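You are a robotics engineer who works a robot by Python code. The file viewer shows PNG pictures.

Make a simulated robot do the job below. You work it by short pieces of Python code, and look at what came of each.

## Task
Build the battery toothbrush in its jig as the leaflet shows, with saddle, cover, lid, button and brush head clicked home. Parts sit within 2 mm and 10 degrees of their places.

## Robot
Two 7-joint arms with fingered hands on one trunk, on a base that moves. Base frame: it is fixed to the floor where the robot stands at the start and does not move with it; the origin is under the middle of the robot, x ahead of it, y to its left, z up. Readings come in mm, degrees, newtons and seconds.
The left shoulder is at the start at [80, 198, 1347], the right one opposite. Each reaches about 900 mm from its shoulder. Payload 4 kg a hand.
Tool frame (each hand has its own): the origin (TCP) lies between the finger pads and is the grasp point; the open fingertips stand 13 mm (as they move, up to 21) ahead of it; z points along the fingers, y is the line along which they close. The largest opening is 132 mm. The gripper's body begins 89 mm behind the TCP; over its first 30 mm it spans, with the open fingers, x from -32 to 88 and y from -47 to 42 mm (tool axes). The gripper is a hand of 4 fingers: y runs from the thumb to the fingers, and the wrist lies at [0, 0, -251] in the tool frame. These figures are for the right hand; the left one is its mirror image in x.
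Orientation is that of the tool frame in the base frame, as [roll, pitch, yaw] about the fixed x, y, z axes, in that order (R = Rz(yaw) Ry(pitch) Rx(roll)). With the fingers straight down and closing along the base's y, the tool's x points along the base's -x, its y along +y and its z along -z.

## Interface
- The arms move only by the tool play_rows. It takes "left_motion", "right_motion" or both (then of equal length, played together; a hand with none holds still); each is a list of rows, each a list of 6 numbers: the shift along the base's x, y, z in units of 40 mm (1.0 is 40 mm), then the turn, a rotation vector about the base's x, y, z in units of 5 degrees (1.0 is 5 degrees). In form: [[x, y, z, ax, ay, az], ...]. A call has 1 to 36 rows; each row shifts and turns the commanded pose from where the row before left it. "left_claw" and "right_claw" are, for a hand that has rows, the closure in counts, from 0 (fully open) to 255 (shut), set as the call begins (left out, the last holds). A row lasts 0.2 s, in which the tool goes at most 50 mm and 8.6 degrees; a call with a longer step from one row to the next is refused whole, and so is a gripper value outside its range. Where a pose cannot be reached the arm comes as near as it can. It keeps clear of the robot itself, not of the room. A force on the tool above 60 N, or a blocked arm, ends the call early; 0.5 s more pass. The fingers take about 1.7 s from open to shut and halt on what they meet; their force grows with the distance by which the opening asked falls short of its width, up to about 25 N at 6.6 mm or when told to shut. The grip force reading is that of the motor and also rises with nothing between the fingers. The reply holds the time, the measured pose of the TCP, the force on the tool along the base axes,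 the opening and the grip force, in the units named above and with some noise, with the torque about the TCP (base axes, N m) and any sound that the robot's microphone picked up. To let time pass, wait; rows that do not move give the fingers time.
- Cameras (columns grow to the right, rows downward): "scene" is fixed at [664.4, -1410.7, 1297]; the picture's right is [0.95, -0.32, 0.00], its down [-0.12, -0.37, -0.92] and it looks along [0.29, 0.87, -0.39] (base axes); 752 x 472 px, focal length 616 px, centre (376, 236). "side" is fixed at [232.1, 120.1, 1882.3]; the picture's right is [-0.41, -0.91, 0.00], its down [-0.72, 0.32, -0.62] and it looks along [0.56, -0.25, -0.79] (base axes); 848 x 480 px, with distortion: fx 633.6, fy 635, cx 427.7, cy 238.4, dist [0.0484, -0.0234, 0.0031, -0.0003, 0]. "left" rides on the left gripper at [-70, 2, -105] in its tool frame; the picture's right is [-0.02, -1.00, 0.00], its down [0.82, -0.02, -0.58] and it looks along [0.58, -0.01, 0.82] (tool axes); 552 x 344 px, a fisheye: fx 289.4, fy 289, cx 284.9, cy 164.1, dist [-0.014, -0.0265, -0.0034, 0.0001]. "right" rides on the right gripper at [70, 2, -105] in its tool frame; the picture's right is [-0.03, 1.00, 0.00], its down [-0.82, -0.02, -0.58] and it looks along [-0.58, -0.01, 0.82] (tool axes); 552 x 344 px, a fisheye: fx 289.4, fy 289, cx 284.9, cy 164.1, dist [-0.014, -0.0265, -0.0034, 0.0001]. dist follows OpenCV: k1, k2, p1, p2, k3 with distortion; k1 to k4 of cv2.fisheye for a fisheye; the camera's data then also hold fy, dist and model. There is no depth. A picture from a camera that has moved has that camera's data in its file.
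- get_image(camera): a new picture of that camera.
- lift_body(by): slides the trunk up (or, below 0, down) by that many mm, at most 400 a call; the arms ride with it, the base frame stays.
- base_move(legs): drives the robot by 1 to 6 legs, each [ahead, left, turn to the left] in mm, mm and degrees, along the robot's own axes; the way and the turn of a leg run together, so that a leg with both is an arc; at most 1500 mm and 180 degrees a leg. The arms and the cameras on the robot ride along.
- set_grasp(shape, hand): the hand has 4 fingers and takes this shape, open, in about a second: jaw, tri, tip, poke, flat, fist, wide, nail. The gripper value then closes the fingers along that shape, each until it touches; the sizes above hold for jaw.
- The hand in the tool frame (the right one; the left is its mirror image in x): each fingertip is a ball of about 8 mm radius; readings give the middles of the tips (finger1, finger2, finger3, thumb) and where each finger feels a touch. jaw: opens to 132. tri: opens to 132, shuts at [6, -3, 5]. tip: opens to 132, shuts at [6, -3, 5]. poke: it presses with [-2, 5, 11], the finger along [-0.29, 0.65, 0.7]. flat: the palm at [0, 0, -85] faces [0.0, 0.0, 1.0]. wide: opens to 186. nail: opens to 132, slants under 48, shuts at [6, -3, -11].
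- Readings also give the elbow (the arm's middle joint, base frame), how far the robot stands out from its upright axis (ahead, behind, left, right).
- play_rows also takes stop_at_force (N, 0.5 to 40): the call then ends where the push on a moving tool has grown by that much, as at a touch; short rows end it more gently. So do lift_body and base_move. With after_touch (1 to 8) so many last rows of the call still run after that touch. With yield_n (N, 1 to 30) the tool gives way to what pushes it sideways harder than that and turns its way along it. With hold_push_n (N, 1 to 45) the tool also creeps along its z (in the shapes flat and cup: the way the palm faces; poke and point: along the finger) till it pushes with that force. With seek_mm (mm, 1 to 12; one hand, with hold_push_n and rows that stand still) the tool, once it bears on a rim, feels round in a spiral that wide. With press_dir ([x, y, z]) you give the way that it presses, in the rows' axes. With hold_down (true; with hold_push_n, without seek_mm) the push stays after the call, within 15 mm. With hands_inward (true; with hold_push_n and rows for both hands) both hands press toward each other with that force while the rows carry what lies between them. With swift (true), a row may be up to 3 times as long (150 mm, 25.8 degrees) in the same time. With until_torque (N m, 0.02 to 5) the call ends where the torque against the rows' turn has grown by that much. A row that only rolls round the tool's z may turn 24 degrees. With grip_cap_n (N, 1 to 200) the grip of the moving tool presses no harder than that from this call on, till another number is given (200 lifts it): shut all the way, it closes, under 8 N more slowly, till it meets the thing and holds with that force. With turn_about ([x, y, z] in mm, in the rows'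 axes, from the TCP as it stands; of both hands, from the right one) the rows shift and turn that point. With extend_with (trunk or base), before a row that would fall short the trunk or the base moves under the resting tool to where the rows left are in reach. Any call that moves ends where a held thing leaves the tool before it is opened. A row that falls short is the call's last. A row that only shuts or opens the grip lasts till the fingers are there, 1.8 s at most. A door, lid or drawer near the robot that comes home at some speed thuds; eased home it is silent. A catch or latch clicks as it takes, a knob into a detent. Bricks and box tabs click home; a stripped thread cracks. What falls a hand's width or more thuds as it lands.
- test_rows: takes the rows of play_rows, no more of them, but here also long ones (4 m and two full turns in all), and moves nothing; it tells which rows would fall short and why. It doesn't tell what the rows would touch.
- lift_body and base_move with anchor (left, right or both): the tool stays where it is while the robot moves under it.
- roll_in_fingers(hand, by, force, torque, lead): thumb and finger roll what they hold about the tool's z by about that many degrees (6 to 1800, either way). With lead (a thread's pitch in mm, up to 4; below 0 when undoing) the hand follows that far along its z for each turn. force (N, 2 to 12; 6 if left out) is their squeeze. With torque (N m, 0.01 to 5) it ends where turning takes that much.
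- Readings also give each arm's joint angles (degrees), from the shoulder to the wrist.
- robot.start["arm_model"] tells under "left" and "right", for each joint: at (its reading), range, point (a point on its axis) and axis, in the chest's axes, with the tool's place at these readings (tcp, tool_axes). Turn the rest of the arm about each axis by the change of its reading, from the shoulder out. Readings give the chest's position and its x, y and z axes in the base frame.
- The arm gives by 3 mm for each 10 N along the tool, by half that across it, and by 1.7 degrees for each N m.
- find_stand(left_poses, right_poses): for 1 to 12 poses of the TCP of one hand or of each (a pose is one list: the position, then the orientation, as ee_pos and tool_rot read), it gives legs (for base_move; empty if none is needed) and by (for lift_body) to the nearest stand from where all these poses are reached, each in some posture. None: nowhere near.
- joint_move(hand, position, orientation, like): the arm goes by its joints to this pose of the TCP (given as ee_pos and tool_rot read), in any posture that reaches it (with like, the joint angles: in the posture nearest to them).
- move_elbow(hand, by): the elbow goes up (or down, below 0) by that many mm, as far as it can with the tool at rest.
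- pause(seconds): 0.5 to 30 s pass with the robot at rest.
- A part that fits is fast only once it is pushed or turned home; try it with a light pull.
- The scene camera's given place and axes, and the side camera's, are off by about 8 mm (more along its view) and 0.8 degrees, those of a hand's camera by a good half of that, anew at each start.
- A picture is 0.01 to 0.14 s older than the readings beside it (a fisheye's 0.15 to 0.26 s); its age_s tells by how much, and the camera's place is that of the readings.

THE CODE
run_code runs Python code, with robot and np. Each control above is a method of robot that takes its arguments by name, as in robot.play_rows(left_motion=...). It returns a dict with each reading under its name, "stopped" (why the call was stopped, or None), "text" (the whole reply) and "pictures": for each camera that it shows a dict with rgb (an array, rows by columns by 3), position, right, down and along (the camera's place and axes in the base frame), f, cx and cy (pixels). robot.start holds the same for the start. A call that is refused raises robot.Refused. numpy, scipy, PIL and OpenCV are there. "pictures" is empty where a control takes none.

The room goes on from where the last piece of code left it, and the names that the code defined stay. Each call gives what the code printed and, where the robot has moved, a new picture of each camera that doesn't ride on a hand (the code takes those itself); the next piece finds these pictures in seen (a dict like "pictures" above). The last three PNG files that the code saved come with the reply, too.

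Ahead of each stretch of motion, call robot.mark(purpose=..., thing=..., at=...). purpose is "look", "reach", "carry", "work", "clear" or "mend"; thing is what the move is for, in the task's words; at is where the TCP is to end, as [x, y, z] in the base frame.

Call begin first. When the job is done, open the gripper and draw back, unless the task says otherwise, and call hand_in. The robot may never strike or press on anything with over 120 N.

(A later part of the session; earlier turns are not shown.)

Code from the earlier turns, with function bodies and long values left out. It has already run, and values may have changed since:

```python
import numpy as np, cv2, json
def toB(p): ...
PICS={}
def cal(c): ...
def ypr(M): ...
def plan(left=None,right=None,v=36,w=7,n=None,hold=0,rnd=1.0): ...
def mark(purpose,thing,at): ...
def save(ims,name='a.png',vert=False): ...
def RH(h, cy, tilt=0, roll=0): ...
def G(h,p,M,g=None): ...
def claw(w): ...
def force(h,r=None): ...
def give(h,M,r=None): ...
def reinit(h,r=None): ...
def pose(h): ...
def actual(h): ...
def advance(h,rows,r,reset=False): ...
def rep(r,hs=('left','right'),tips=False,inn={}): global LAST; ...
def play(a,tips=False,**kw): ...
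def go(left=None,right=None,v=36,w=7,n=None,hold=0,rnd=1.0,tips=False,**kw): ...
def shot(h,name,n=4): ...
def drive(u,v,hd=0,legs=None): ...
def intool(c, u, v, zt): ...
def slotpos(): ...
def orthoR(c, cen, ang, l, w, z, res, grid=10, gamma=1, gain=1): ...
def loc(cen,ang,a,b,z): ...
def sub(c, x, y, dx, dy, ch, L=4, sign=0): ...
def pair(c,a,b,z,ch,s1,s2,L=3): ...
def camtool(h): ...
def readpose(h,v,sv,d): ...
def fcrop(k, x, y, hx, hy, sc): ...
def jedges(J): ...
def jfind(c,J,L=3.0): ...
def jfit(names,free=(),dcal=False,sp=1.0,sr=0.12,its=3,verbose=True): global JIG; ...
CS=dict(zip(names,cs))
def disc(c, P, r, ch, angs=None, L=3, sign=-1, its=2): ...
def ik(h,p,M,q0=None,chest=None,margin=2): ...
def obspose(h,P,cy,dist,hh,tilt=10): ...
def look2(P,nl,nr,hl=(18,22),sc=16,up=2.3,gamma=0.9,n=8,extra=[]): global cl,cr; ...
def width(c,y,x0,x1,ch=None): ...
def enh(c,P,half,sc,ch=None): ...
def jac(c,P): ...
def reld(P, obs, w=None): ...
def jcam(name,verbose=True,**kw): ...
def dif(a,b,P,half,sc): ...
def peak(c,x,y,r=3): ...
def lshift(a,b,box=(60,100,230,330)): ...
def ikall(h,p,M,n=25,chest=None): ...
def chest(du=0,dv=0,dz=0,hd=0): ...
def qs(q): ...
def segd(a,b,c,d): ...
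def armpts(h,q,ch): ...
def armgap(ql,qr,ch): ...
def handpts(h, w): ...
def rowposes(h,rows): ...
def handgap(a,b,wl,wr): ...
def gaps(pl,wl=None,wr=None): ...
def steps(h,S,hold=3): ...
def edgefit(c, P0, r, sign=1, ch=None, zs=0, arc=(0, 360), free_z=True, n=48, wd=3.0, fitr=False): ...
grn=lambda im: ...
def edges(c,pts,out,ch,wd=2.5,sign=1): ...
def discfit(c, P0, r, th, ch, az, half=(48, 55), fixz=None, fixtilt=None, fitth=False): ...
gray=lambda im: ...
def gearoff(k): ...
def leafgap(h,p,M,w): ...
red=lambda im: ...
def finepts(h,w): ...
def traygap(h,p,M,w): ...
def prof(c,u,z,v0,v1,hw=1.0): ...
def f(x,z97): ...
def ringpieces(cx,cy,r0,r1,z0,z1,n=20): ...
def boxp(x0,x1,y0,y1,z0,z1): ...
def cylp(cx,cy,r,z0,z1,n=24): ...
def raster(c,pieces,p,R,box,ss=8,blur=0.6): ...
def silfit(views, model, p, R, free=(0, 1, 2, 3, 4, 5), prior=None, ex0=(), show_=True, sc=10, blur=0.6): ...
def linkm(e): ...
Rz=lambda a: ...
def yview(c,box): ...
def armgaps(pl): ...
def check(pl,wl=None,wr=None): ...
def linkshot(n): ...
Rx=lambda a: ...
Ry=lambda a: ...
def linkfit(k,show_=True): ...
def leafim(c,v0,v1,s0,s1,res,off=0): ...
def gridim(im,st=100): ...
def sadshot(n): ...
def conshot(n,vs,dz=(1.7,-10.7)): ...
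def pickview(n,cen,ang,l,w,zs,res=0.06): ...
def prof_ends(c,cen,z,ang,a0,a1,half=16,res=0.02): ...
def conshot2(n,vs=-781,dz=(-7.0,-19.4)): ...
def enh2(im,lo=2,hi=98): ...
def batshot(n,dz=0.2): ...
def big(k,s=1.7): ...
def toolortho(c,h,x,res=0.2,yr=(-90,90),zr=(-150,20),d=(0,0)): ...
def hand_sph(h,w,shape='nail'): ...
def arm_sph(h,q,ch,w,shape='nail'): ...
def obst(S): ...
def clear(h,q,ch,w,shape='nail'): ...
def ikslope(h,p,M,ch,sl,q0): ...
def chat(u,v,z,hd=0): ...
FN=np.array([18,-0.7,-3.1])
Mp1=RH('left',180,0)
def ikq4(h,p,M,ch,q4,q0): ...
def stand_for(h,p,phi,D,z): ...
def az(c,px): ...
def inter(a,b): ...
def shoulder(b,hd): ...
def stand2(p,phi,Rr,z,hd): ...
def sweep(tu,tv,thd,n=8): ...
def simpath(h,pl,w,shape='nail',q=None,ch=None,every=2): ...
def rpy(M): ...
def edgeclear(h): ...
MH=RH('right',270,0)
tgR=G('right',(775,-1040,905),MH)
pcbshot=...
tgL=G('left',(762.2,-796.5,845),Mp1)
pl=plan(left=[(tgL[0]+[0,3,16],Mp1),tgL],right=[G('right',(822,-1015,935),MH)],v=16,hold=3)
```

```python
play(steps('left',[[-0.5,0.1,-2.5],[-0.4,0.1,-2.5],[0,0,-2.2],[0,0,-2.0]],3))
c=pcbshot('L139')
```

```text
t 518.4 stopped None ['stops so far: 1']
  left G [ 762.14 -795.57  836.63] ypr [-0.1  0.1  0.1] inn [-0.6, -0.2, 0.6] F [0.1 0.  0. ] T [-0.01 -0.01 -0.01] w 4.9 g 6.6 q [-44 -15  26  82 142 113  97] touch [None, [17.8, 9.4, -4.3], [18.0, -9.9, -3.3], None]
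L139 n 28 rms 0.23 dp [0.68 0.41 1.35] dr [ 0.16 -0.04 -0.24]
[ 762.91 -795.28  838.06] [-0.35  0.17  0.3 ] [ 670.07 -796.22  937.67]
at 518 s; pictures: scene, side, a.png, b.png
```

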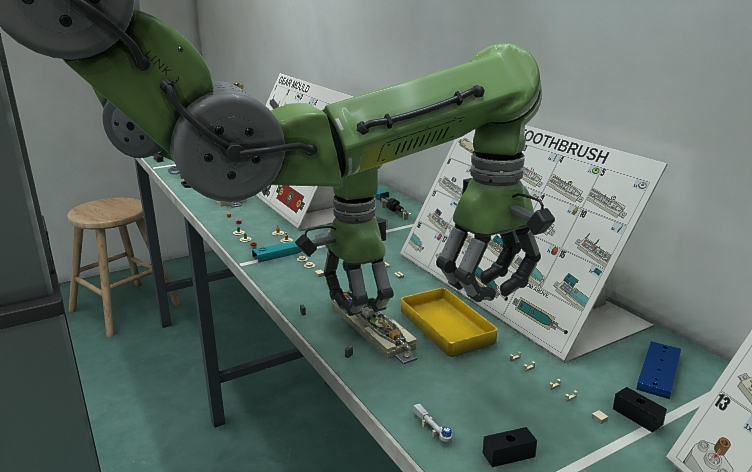

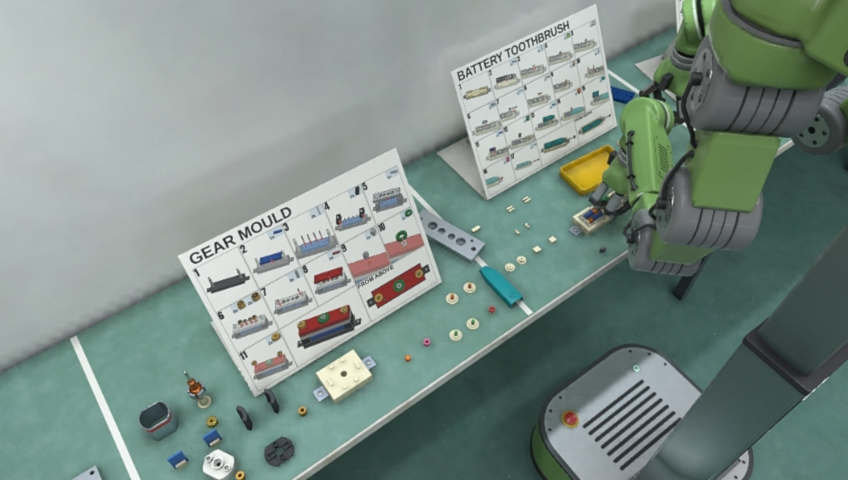

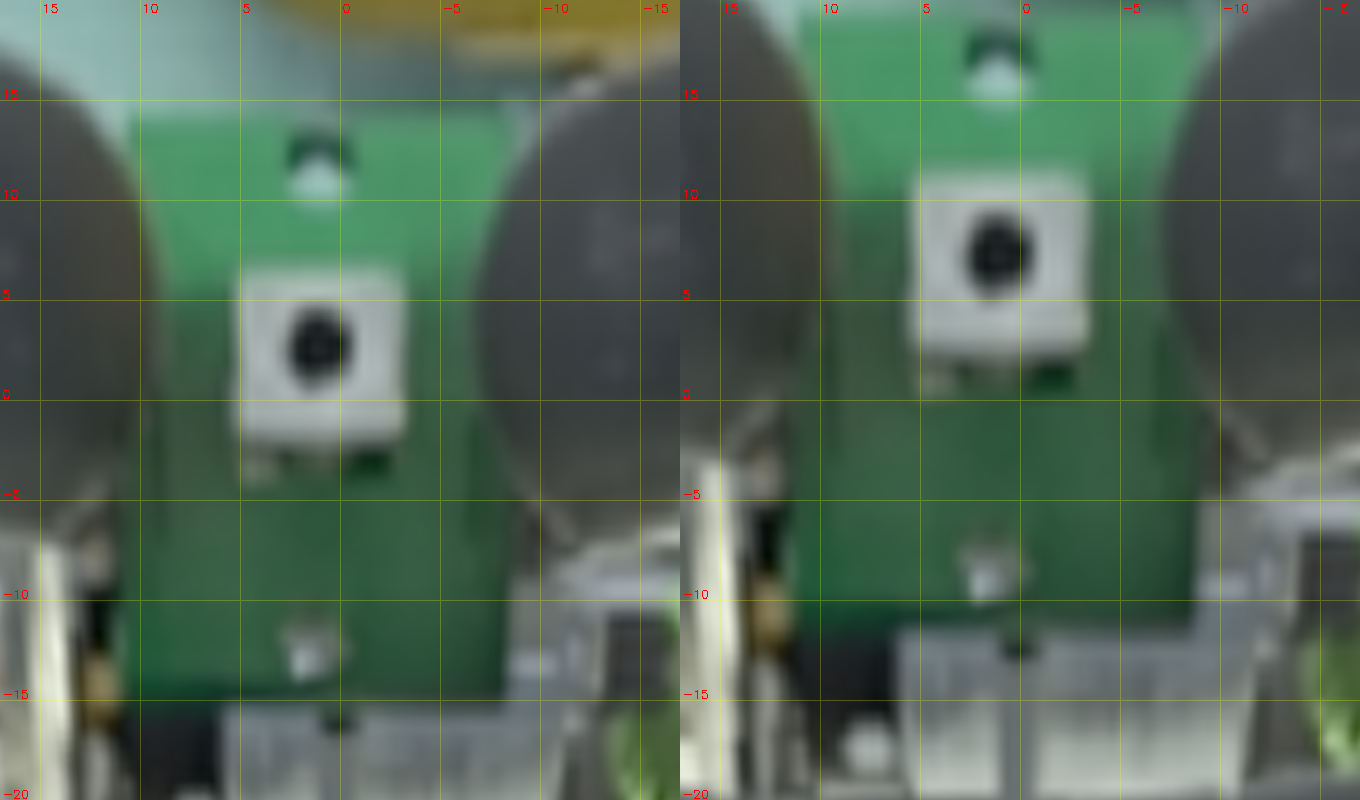

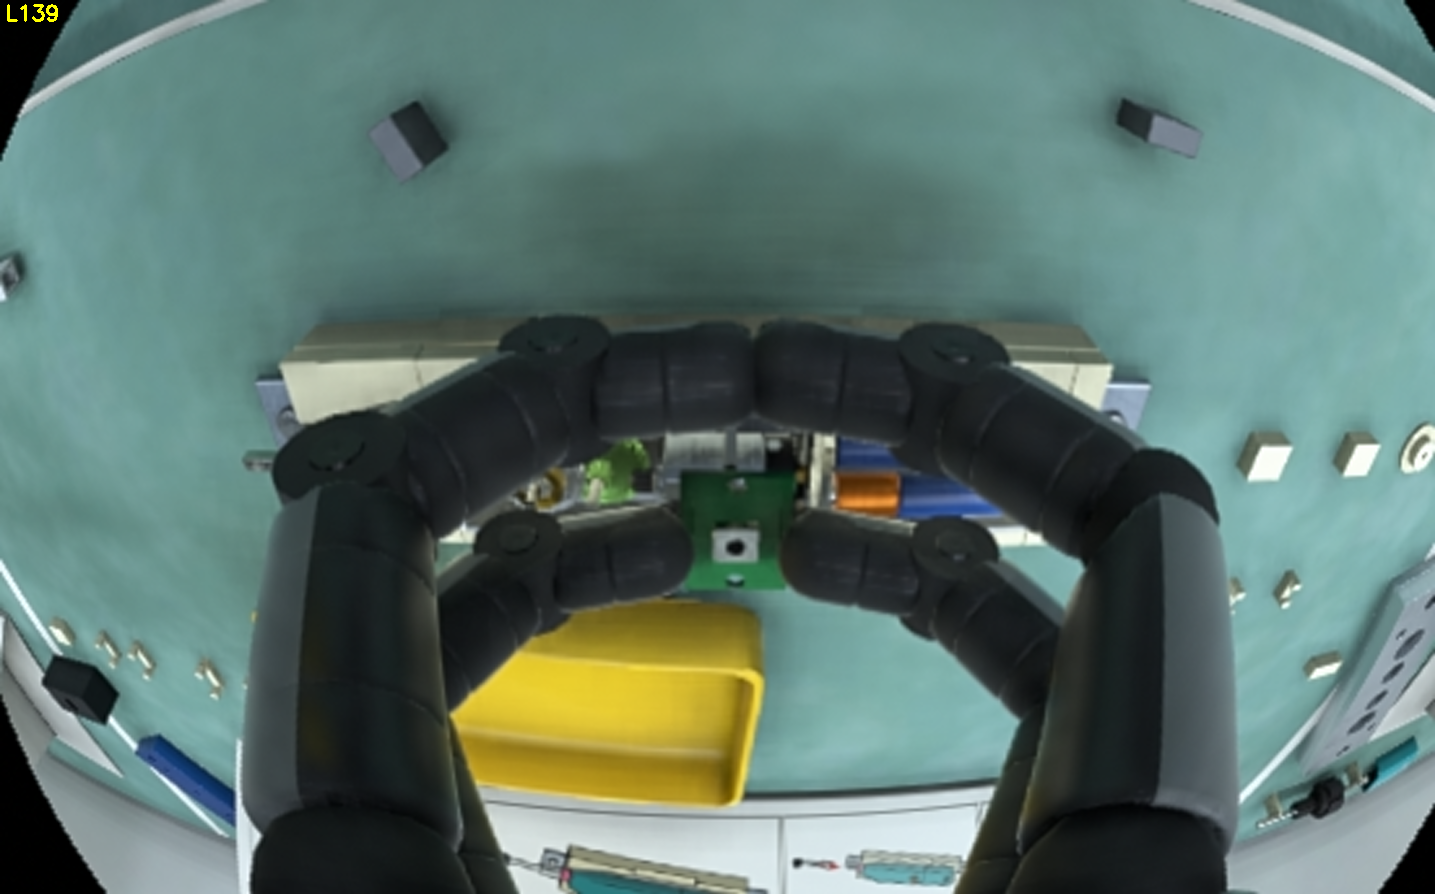

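```python
play(steps('left',[[0,-0.6,-0.6],[0,-0.4,-0.7],[0,0,-0.7]],3))
c=pcbshot('L140')
```

```text
t 519.7 stopped None ['stops so far: 1']
  left G [ 762.31 -796.68  834.69] ypr [-0.1  0.1  0.2] inn [0.6, -0.4, 0.2] F [-0.4  0.4  0. ] T [-0.   -0.05  0.  ] w 4.9 g 7.2 q [-44 -15  26  81 143 113  97] touch [None, [17.6, 10.6, -4.5], [18.3, -10.0, -3.7], None]
L140 n 27 rms 0.18 dp [0.65 0.19 0.08] dr [ 0.09 -0.   -0.18]
[ 762.97 -796.63  834.78] [-0.3   0.13  0.24] [ 670.2  -797.55  934.45]
at 520 s; pictures: scene, side, a.png, b.png
```

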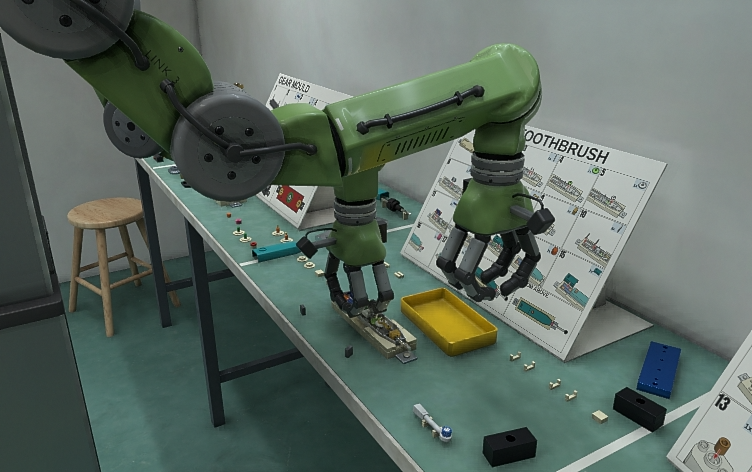

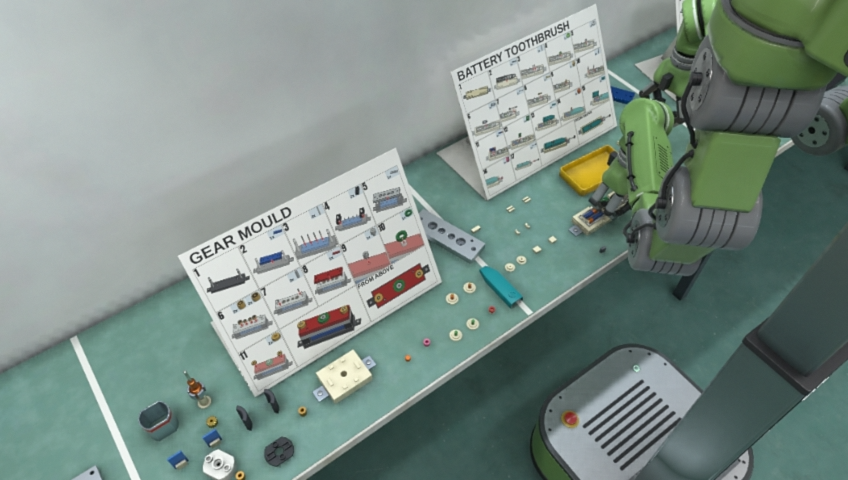

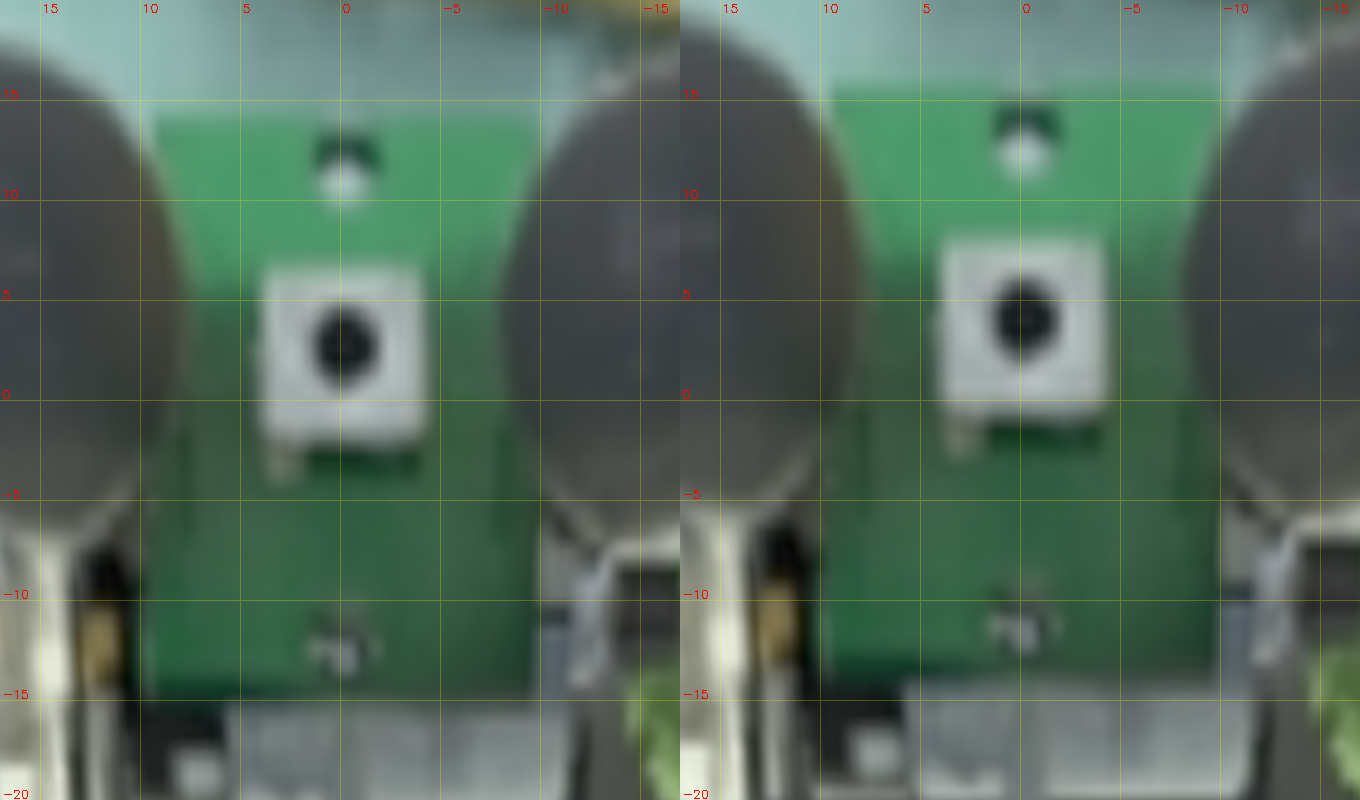

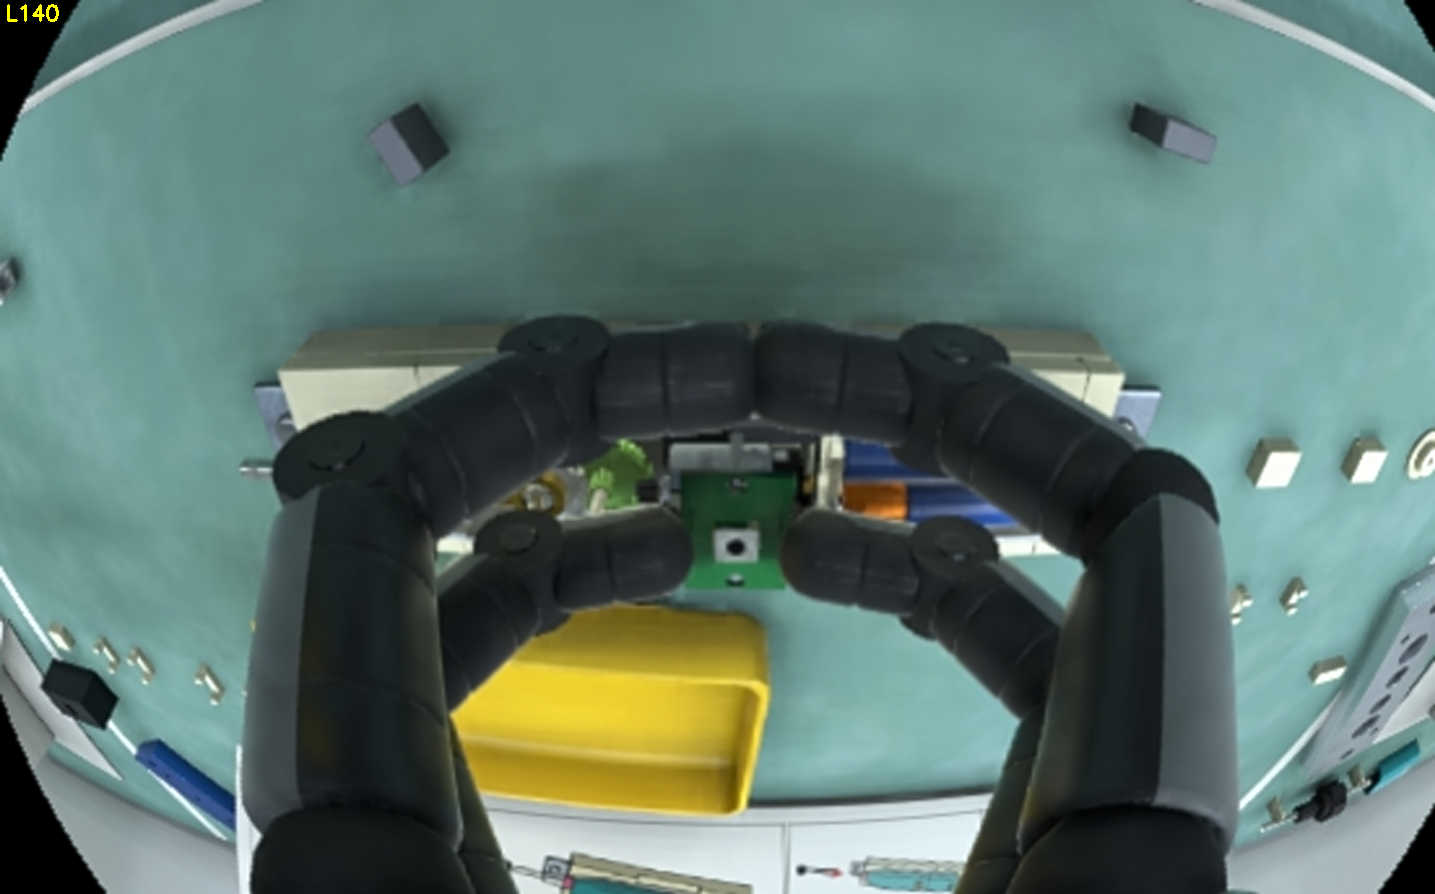

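```python
mark('work','circuit board',G('left',(762.3,-796.7,831.5),Mp1)[0])
play(steps('left',[[0,0,-0.6]]*7,2),stop_at_force=2,tips=True)
c=pcbshot('L141')
```

```text
t 521.7 stopped None ['stops so far: 1']
  left G [ 762.41 -796.8   830.72] ypr [-0.1  0.1  0.2] inn [0.5, -0.5, 1.0] F [-0.8 -0.2 -0.2] T [0.   0.   0.01] w 4.9 g 6.9 q [-44 -15  26  81 143 112  97] touch [None, [17.9, 10.3, -3.4], [17.2, -10.1, -3.6], None]
   tips [[-18.0, 3.4, -12.3], [17.9, 15.6, -11.3], [17.8, -15.1, -11.4], [-18.8, -8.5, -11.7]]
L141 n 25 rms 0.17 dp [0.86 0.07 1.16] dr [ 0.07 -0.08 -0.24]
[ 763.43 -797.01  832.01] [-0.38  0.21  0.23] [ 670.51 -797.78  931.55]
at 522 s; pictures: scene, side, a.png, b.png
```

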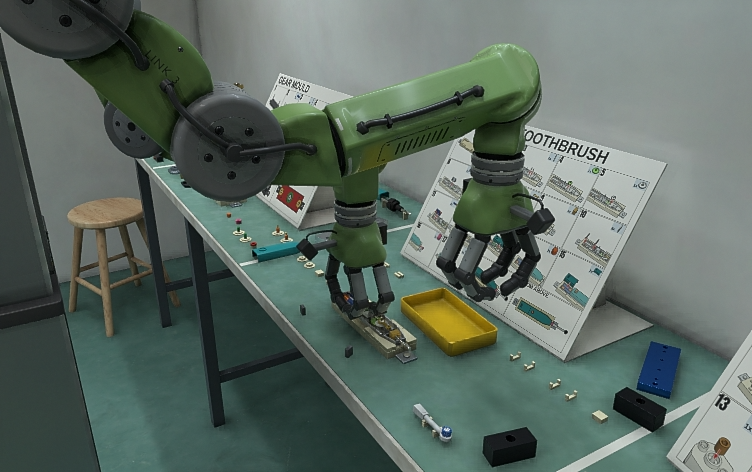

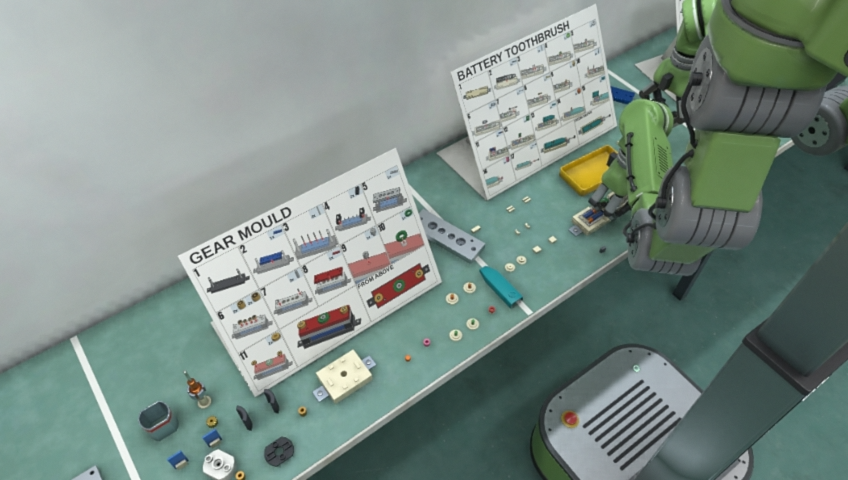

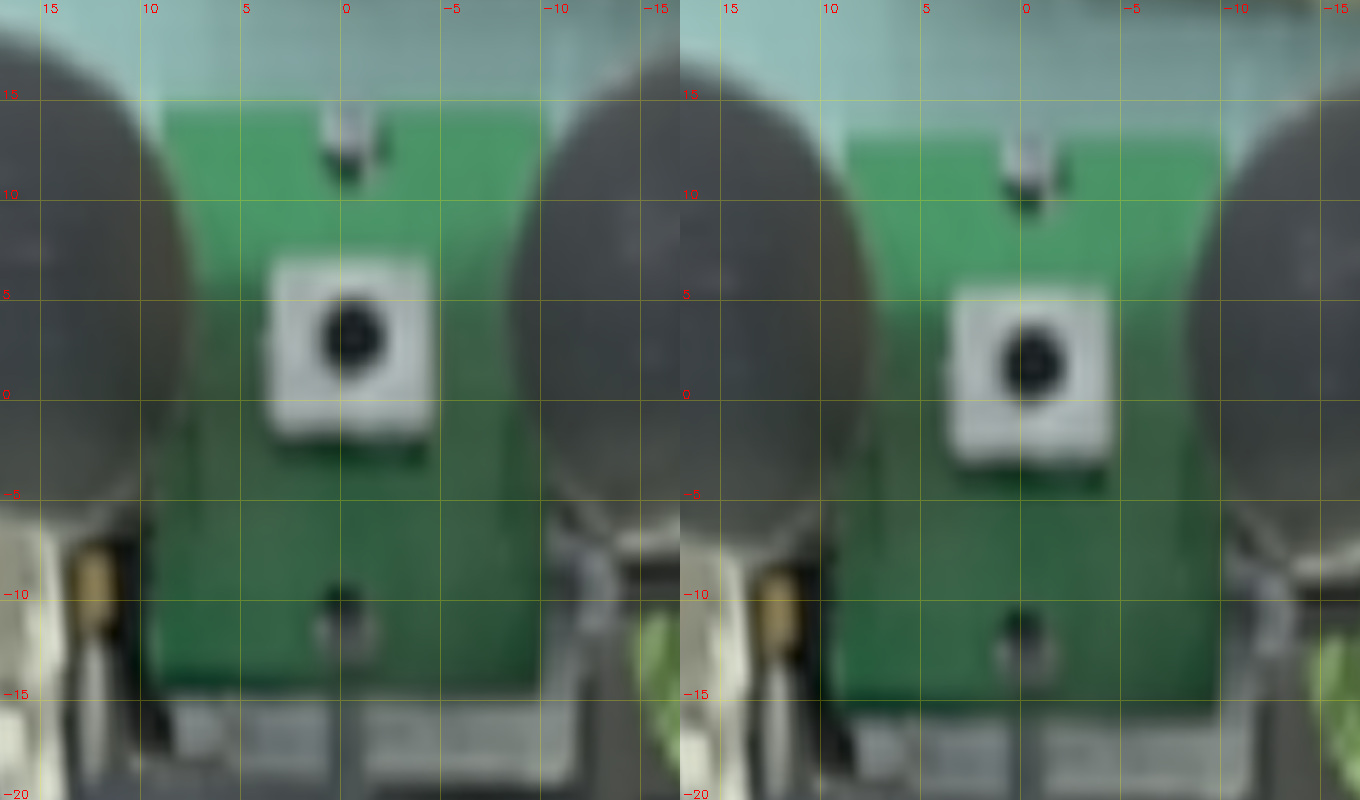

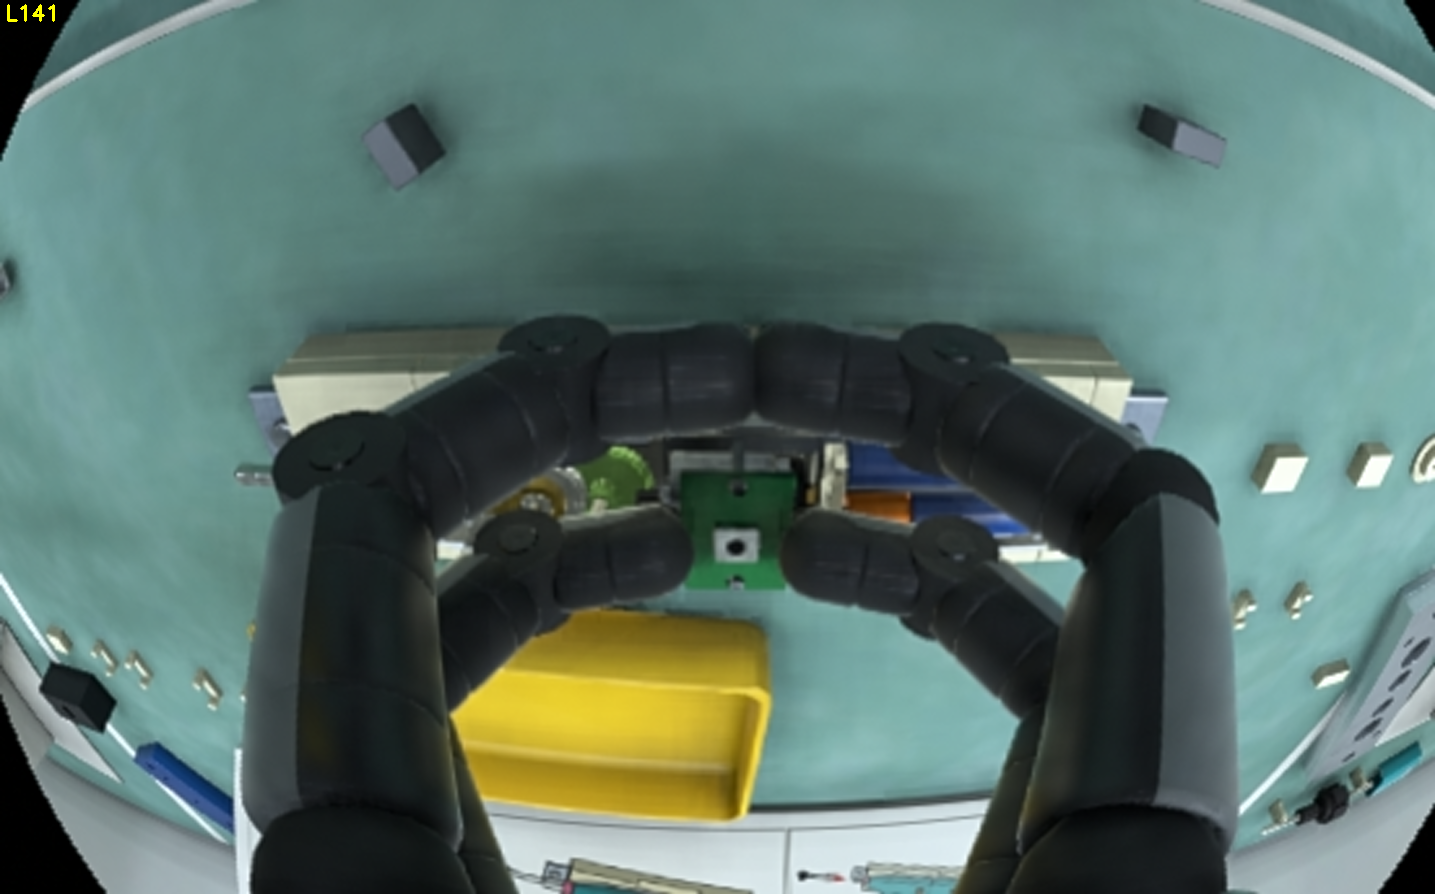

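```python
play(steps('left',[[0,0,-0.5]]*5,2),stop_at_force=2)
c=pcbshot('L142')
```

```text
t 522.9 stopped stopped in row 3 (left hand): the force on the tool changed by as much as was asked; the commanded pose now lies on the row's line, as far along as the tool got ['stops so far: 1', "stopped in row 3 (left hand): the force on the tool changed by as much as was asked; the commanded pose now lies on the row's line, as far along as the tool got"]
  left G [ 762.77 -797.24  831.29] ypr [-0.2  0.1  0.2] inn ([0.4, -0.4, 3.1], 'reset') F [ 0.2 -0.2  0.8] T [0.01 0.04 0.  ] w 4.9 g 7.0 q [-44 -15  26  81 143 112  97] touch [None, [17.5, 10.2, -3.6], [18.7, -9.8, -4.3], None]
L142 n 23 rms 0.16 dp [0.43 0.41 0.35] dr [ 0.06 -0.08 -0.11]
[ 763.34 -796.91  831.77] [-0.29  0.21  0.24] [ 670.42 -797.83  931.31]
at 523 s; pictures: scene, side, a.png, b.png
```

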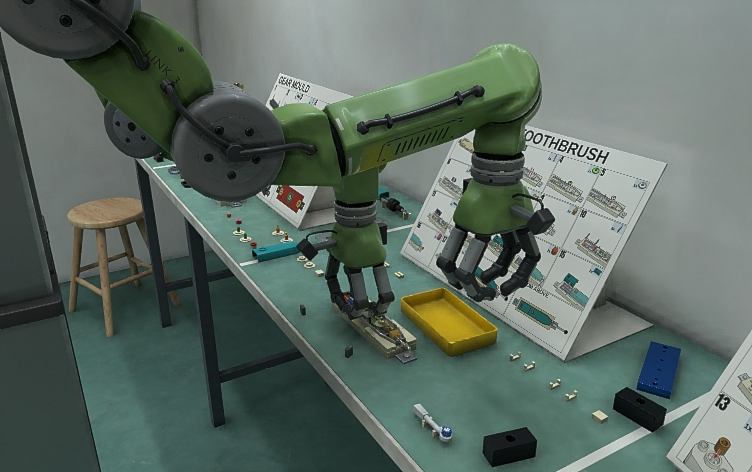

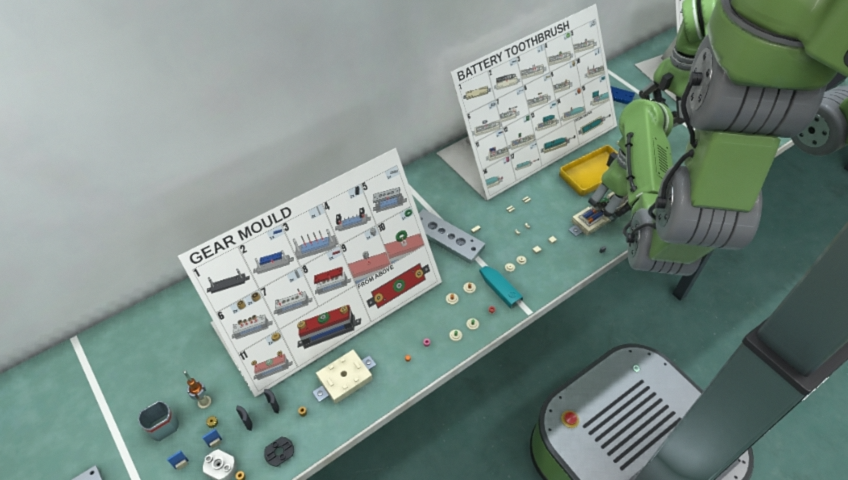

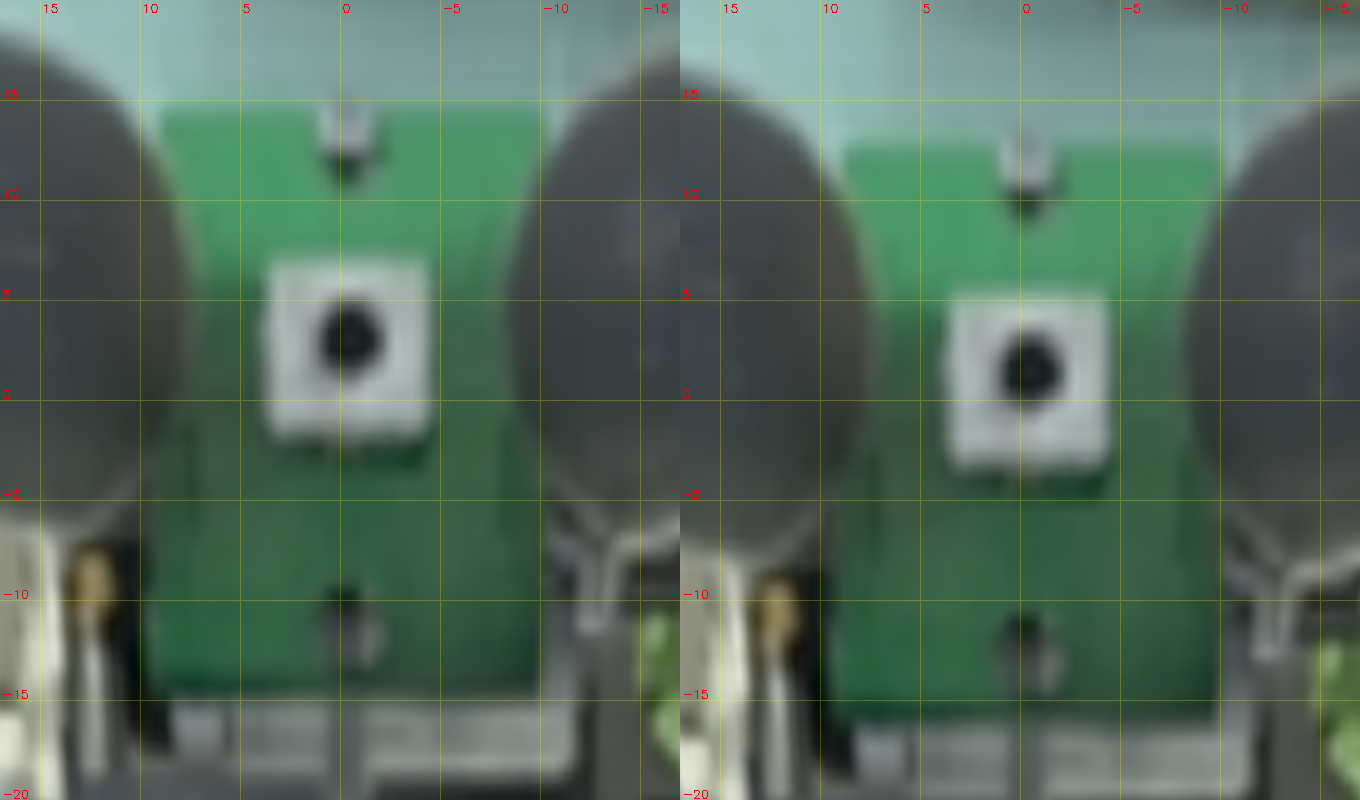

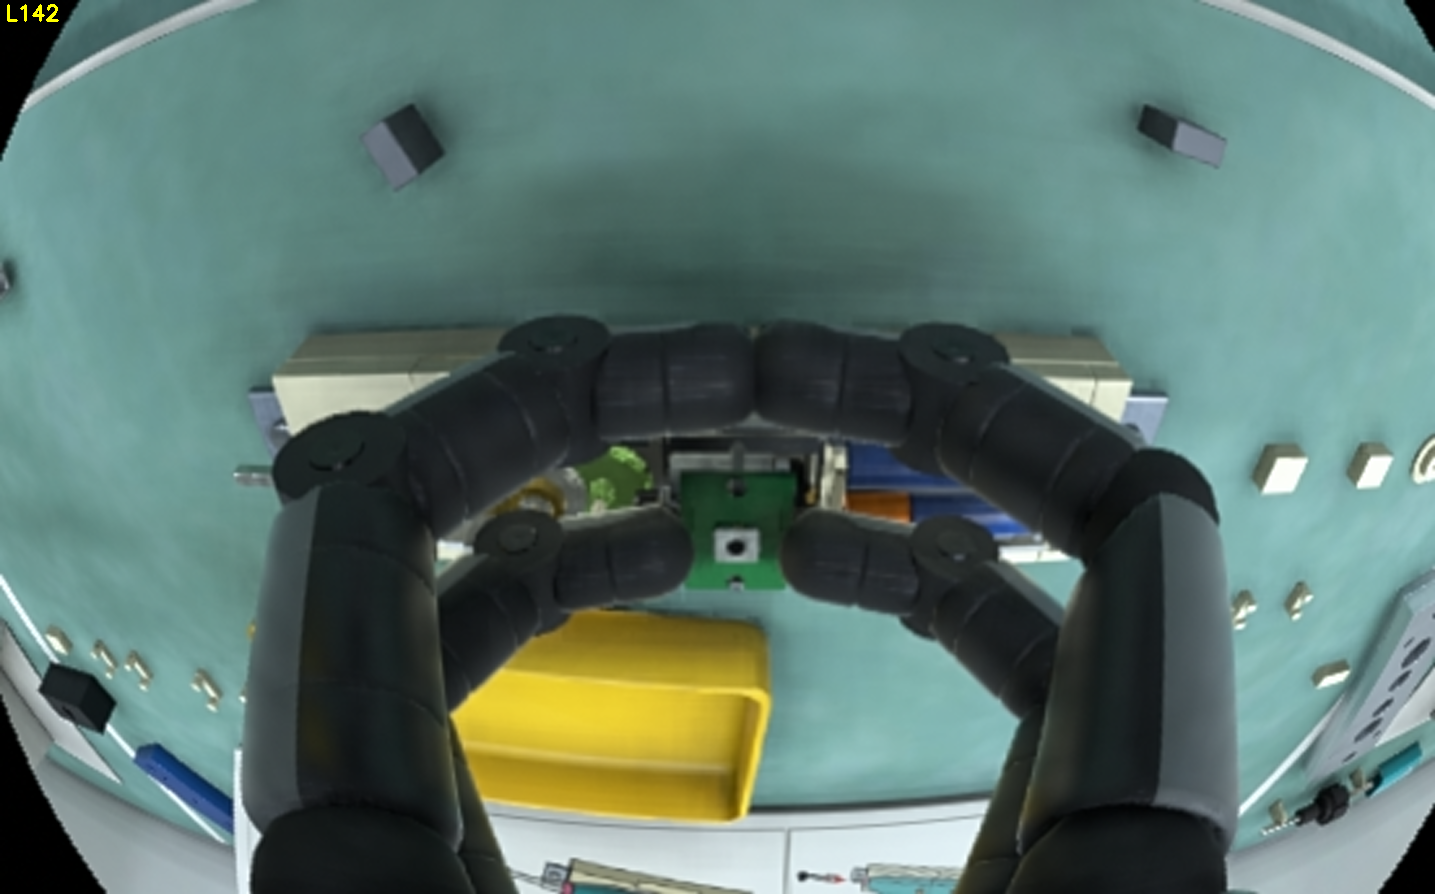

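```python
mark('clear','circuit board',G('left',(762,-780,870),Mp1)[0])
play(steps('left',[[0,0,0.4]],3),left_claw=claw(20))
play(steps('left',[[0,0,3],[1,0,7],[3,0,9]],1))
c=pcbshot('L143')
cv=cal(PICS['L127'])
save([np.vstack([orthoR(cv,(756,-486),90,(-30,30),(-70,70),z,0.1,grid=10,gamma=0.8) for z in (800,817)])],'c.png')
```

```text
t 524.5 stopped None ['stops so far: 1']
  left G [ 762.8  -797.19  831.74] ypr [-0.2  0.1  0.2] inn [0.0, 0.1, 0.1] F [ 0.1  0.3 -0. ] T [-0.   -0.02  0.02] w 19.3 g 0.1 q [-44 -15  26  81 143 112  97] touch None
t 525.5 stopped None ['stops so far: 1']
  left G [ 766.9  -797.13  850.29] ypr [-0.2  0.1  0.2] inn [0.3, 0.1, -1.3] F [-0.3  0.3 -0.2] T [-0.02 -0.01  0.  ] w 19.3 g 0.1 q [-43 -16  28  82 141 116  94] touch None
L143 n 52 rms 0.25 dp [-0.84  0.26 -3.76] dr [ 0.09  0.1  -0.13]
L143 n 52 rms 0.36 dp [-1.05  0.29 -4.02] dr [ 0.  0. -0.]
[ 765.85 -796.84  846.27] [-0.15  0.14  0.17] [ 673.05 -797.87  945.92]
at 525 s; pictures: scene, side, a.png, b.png, c.png
```

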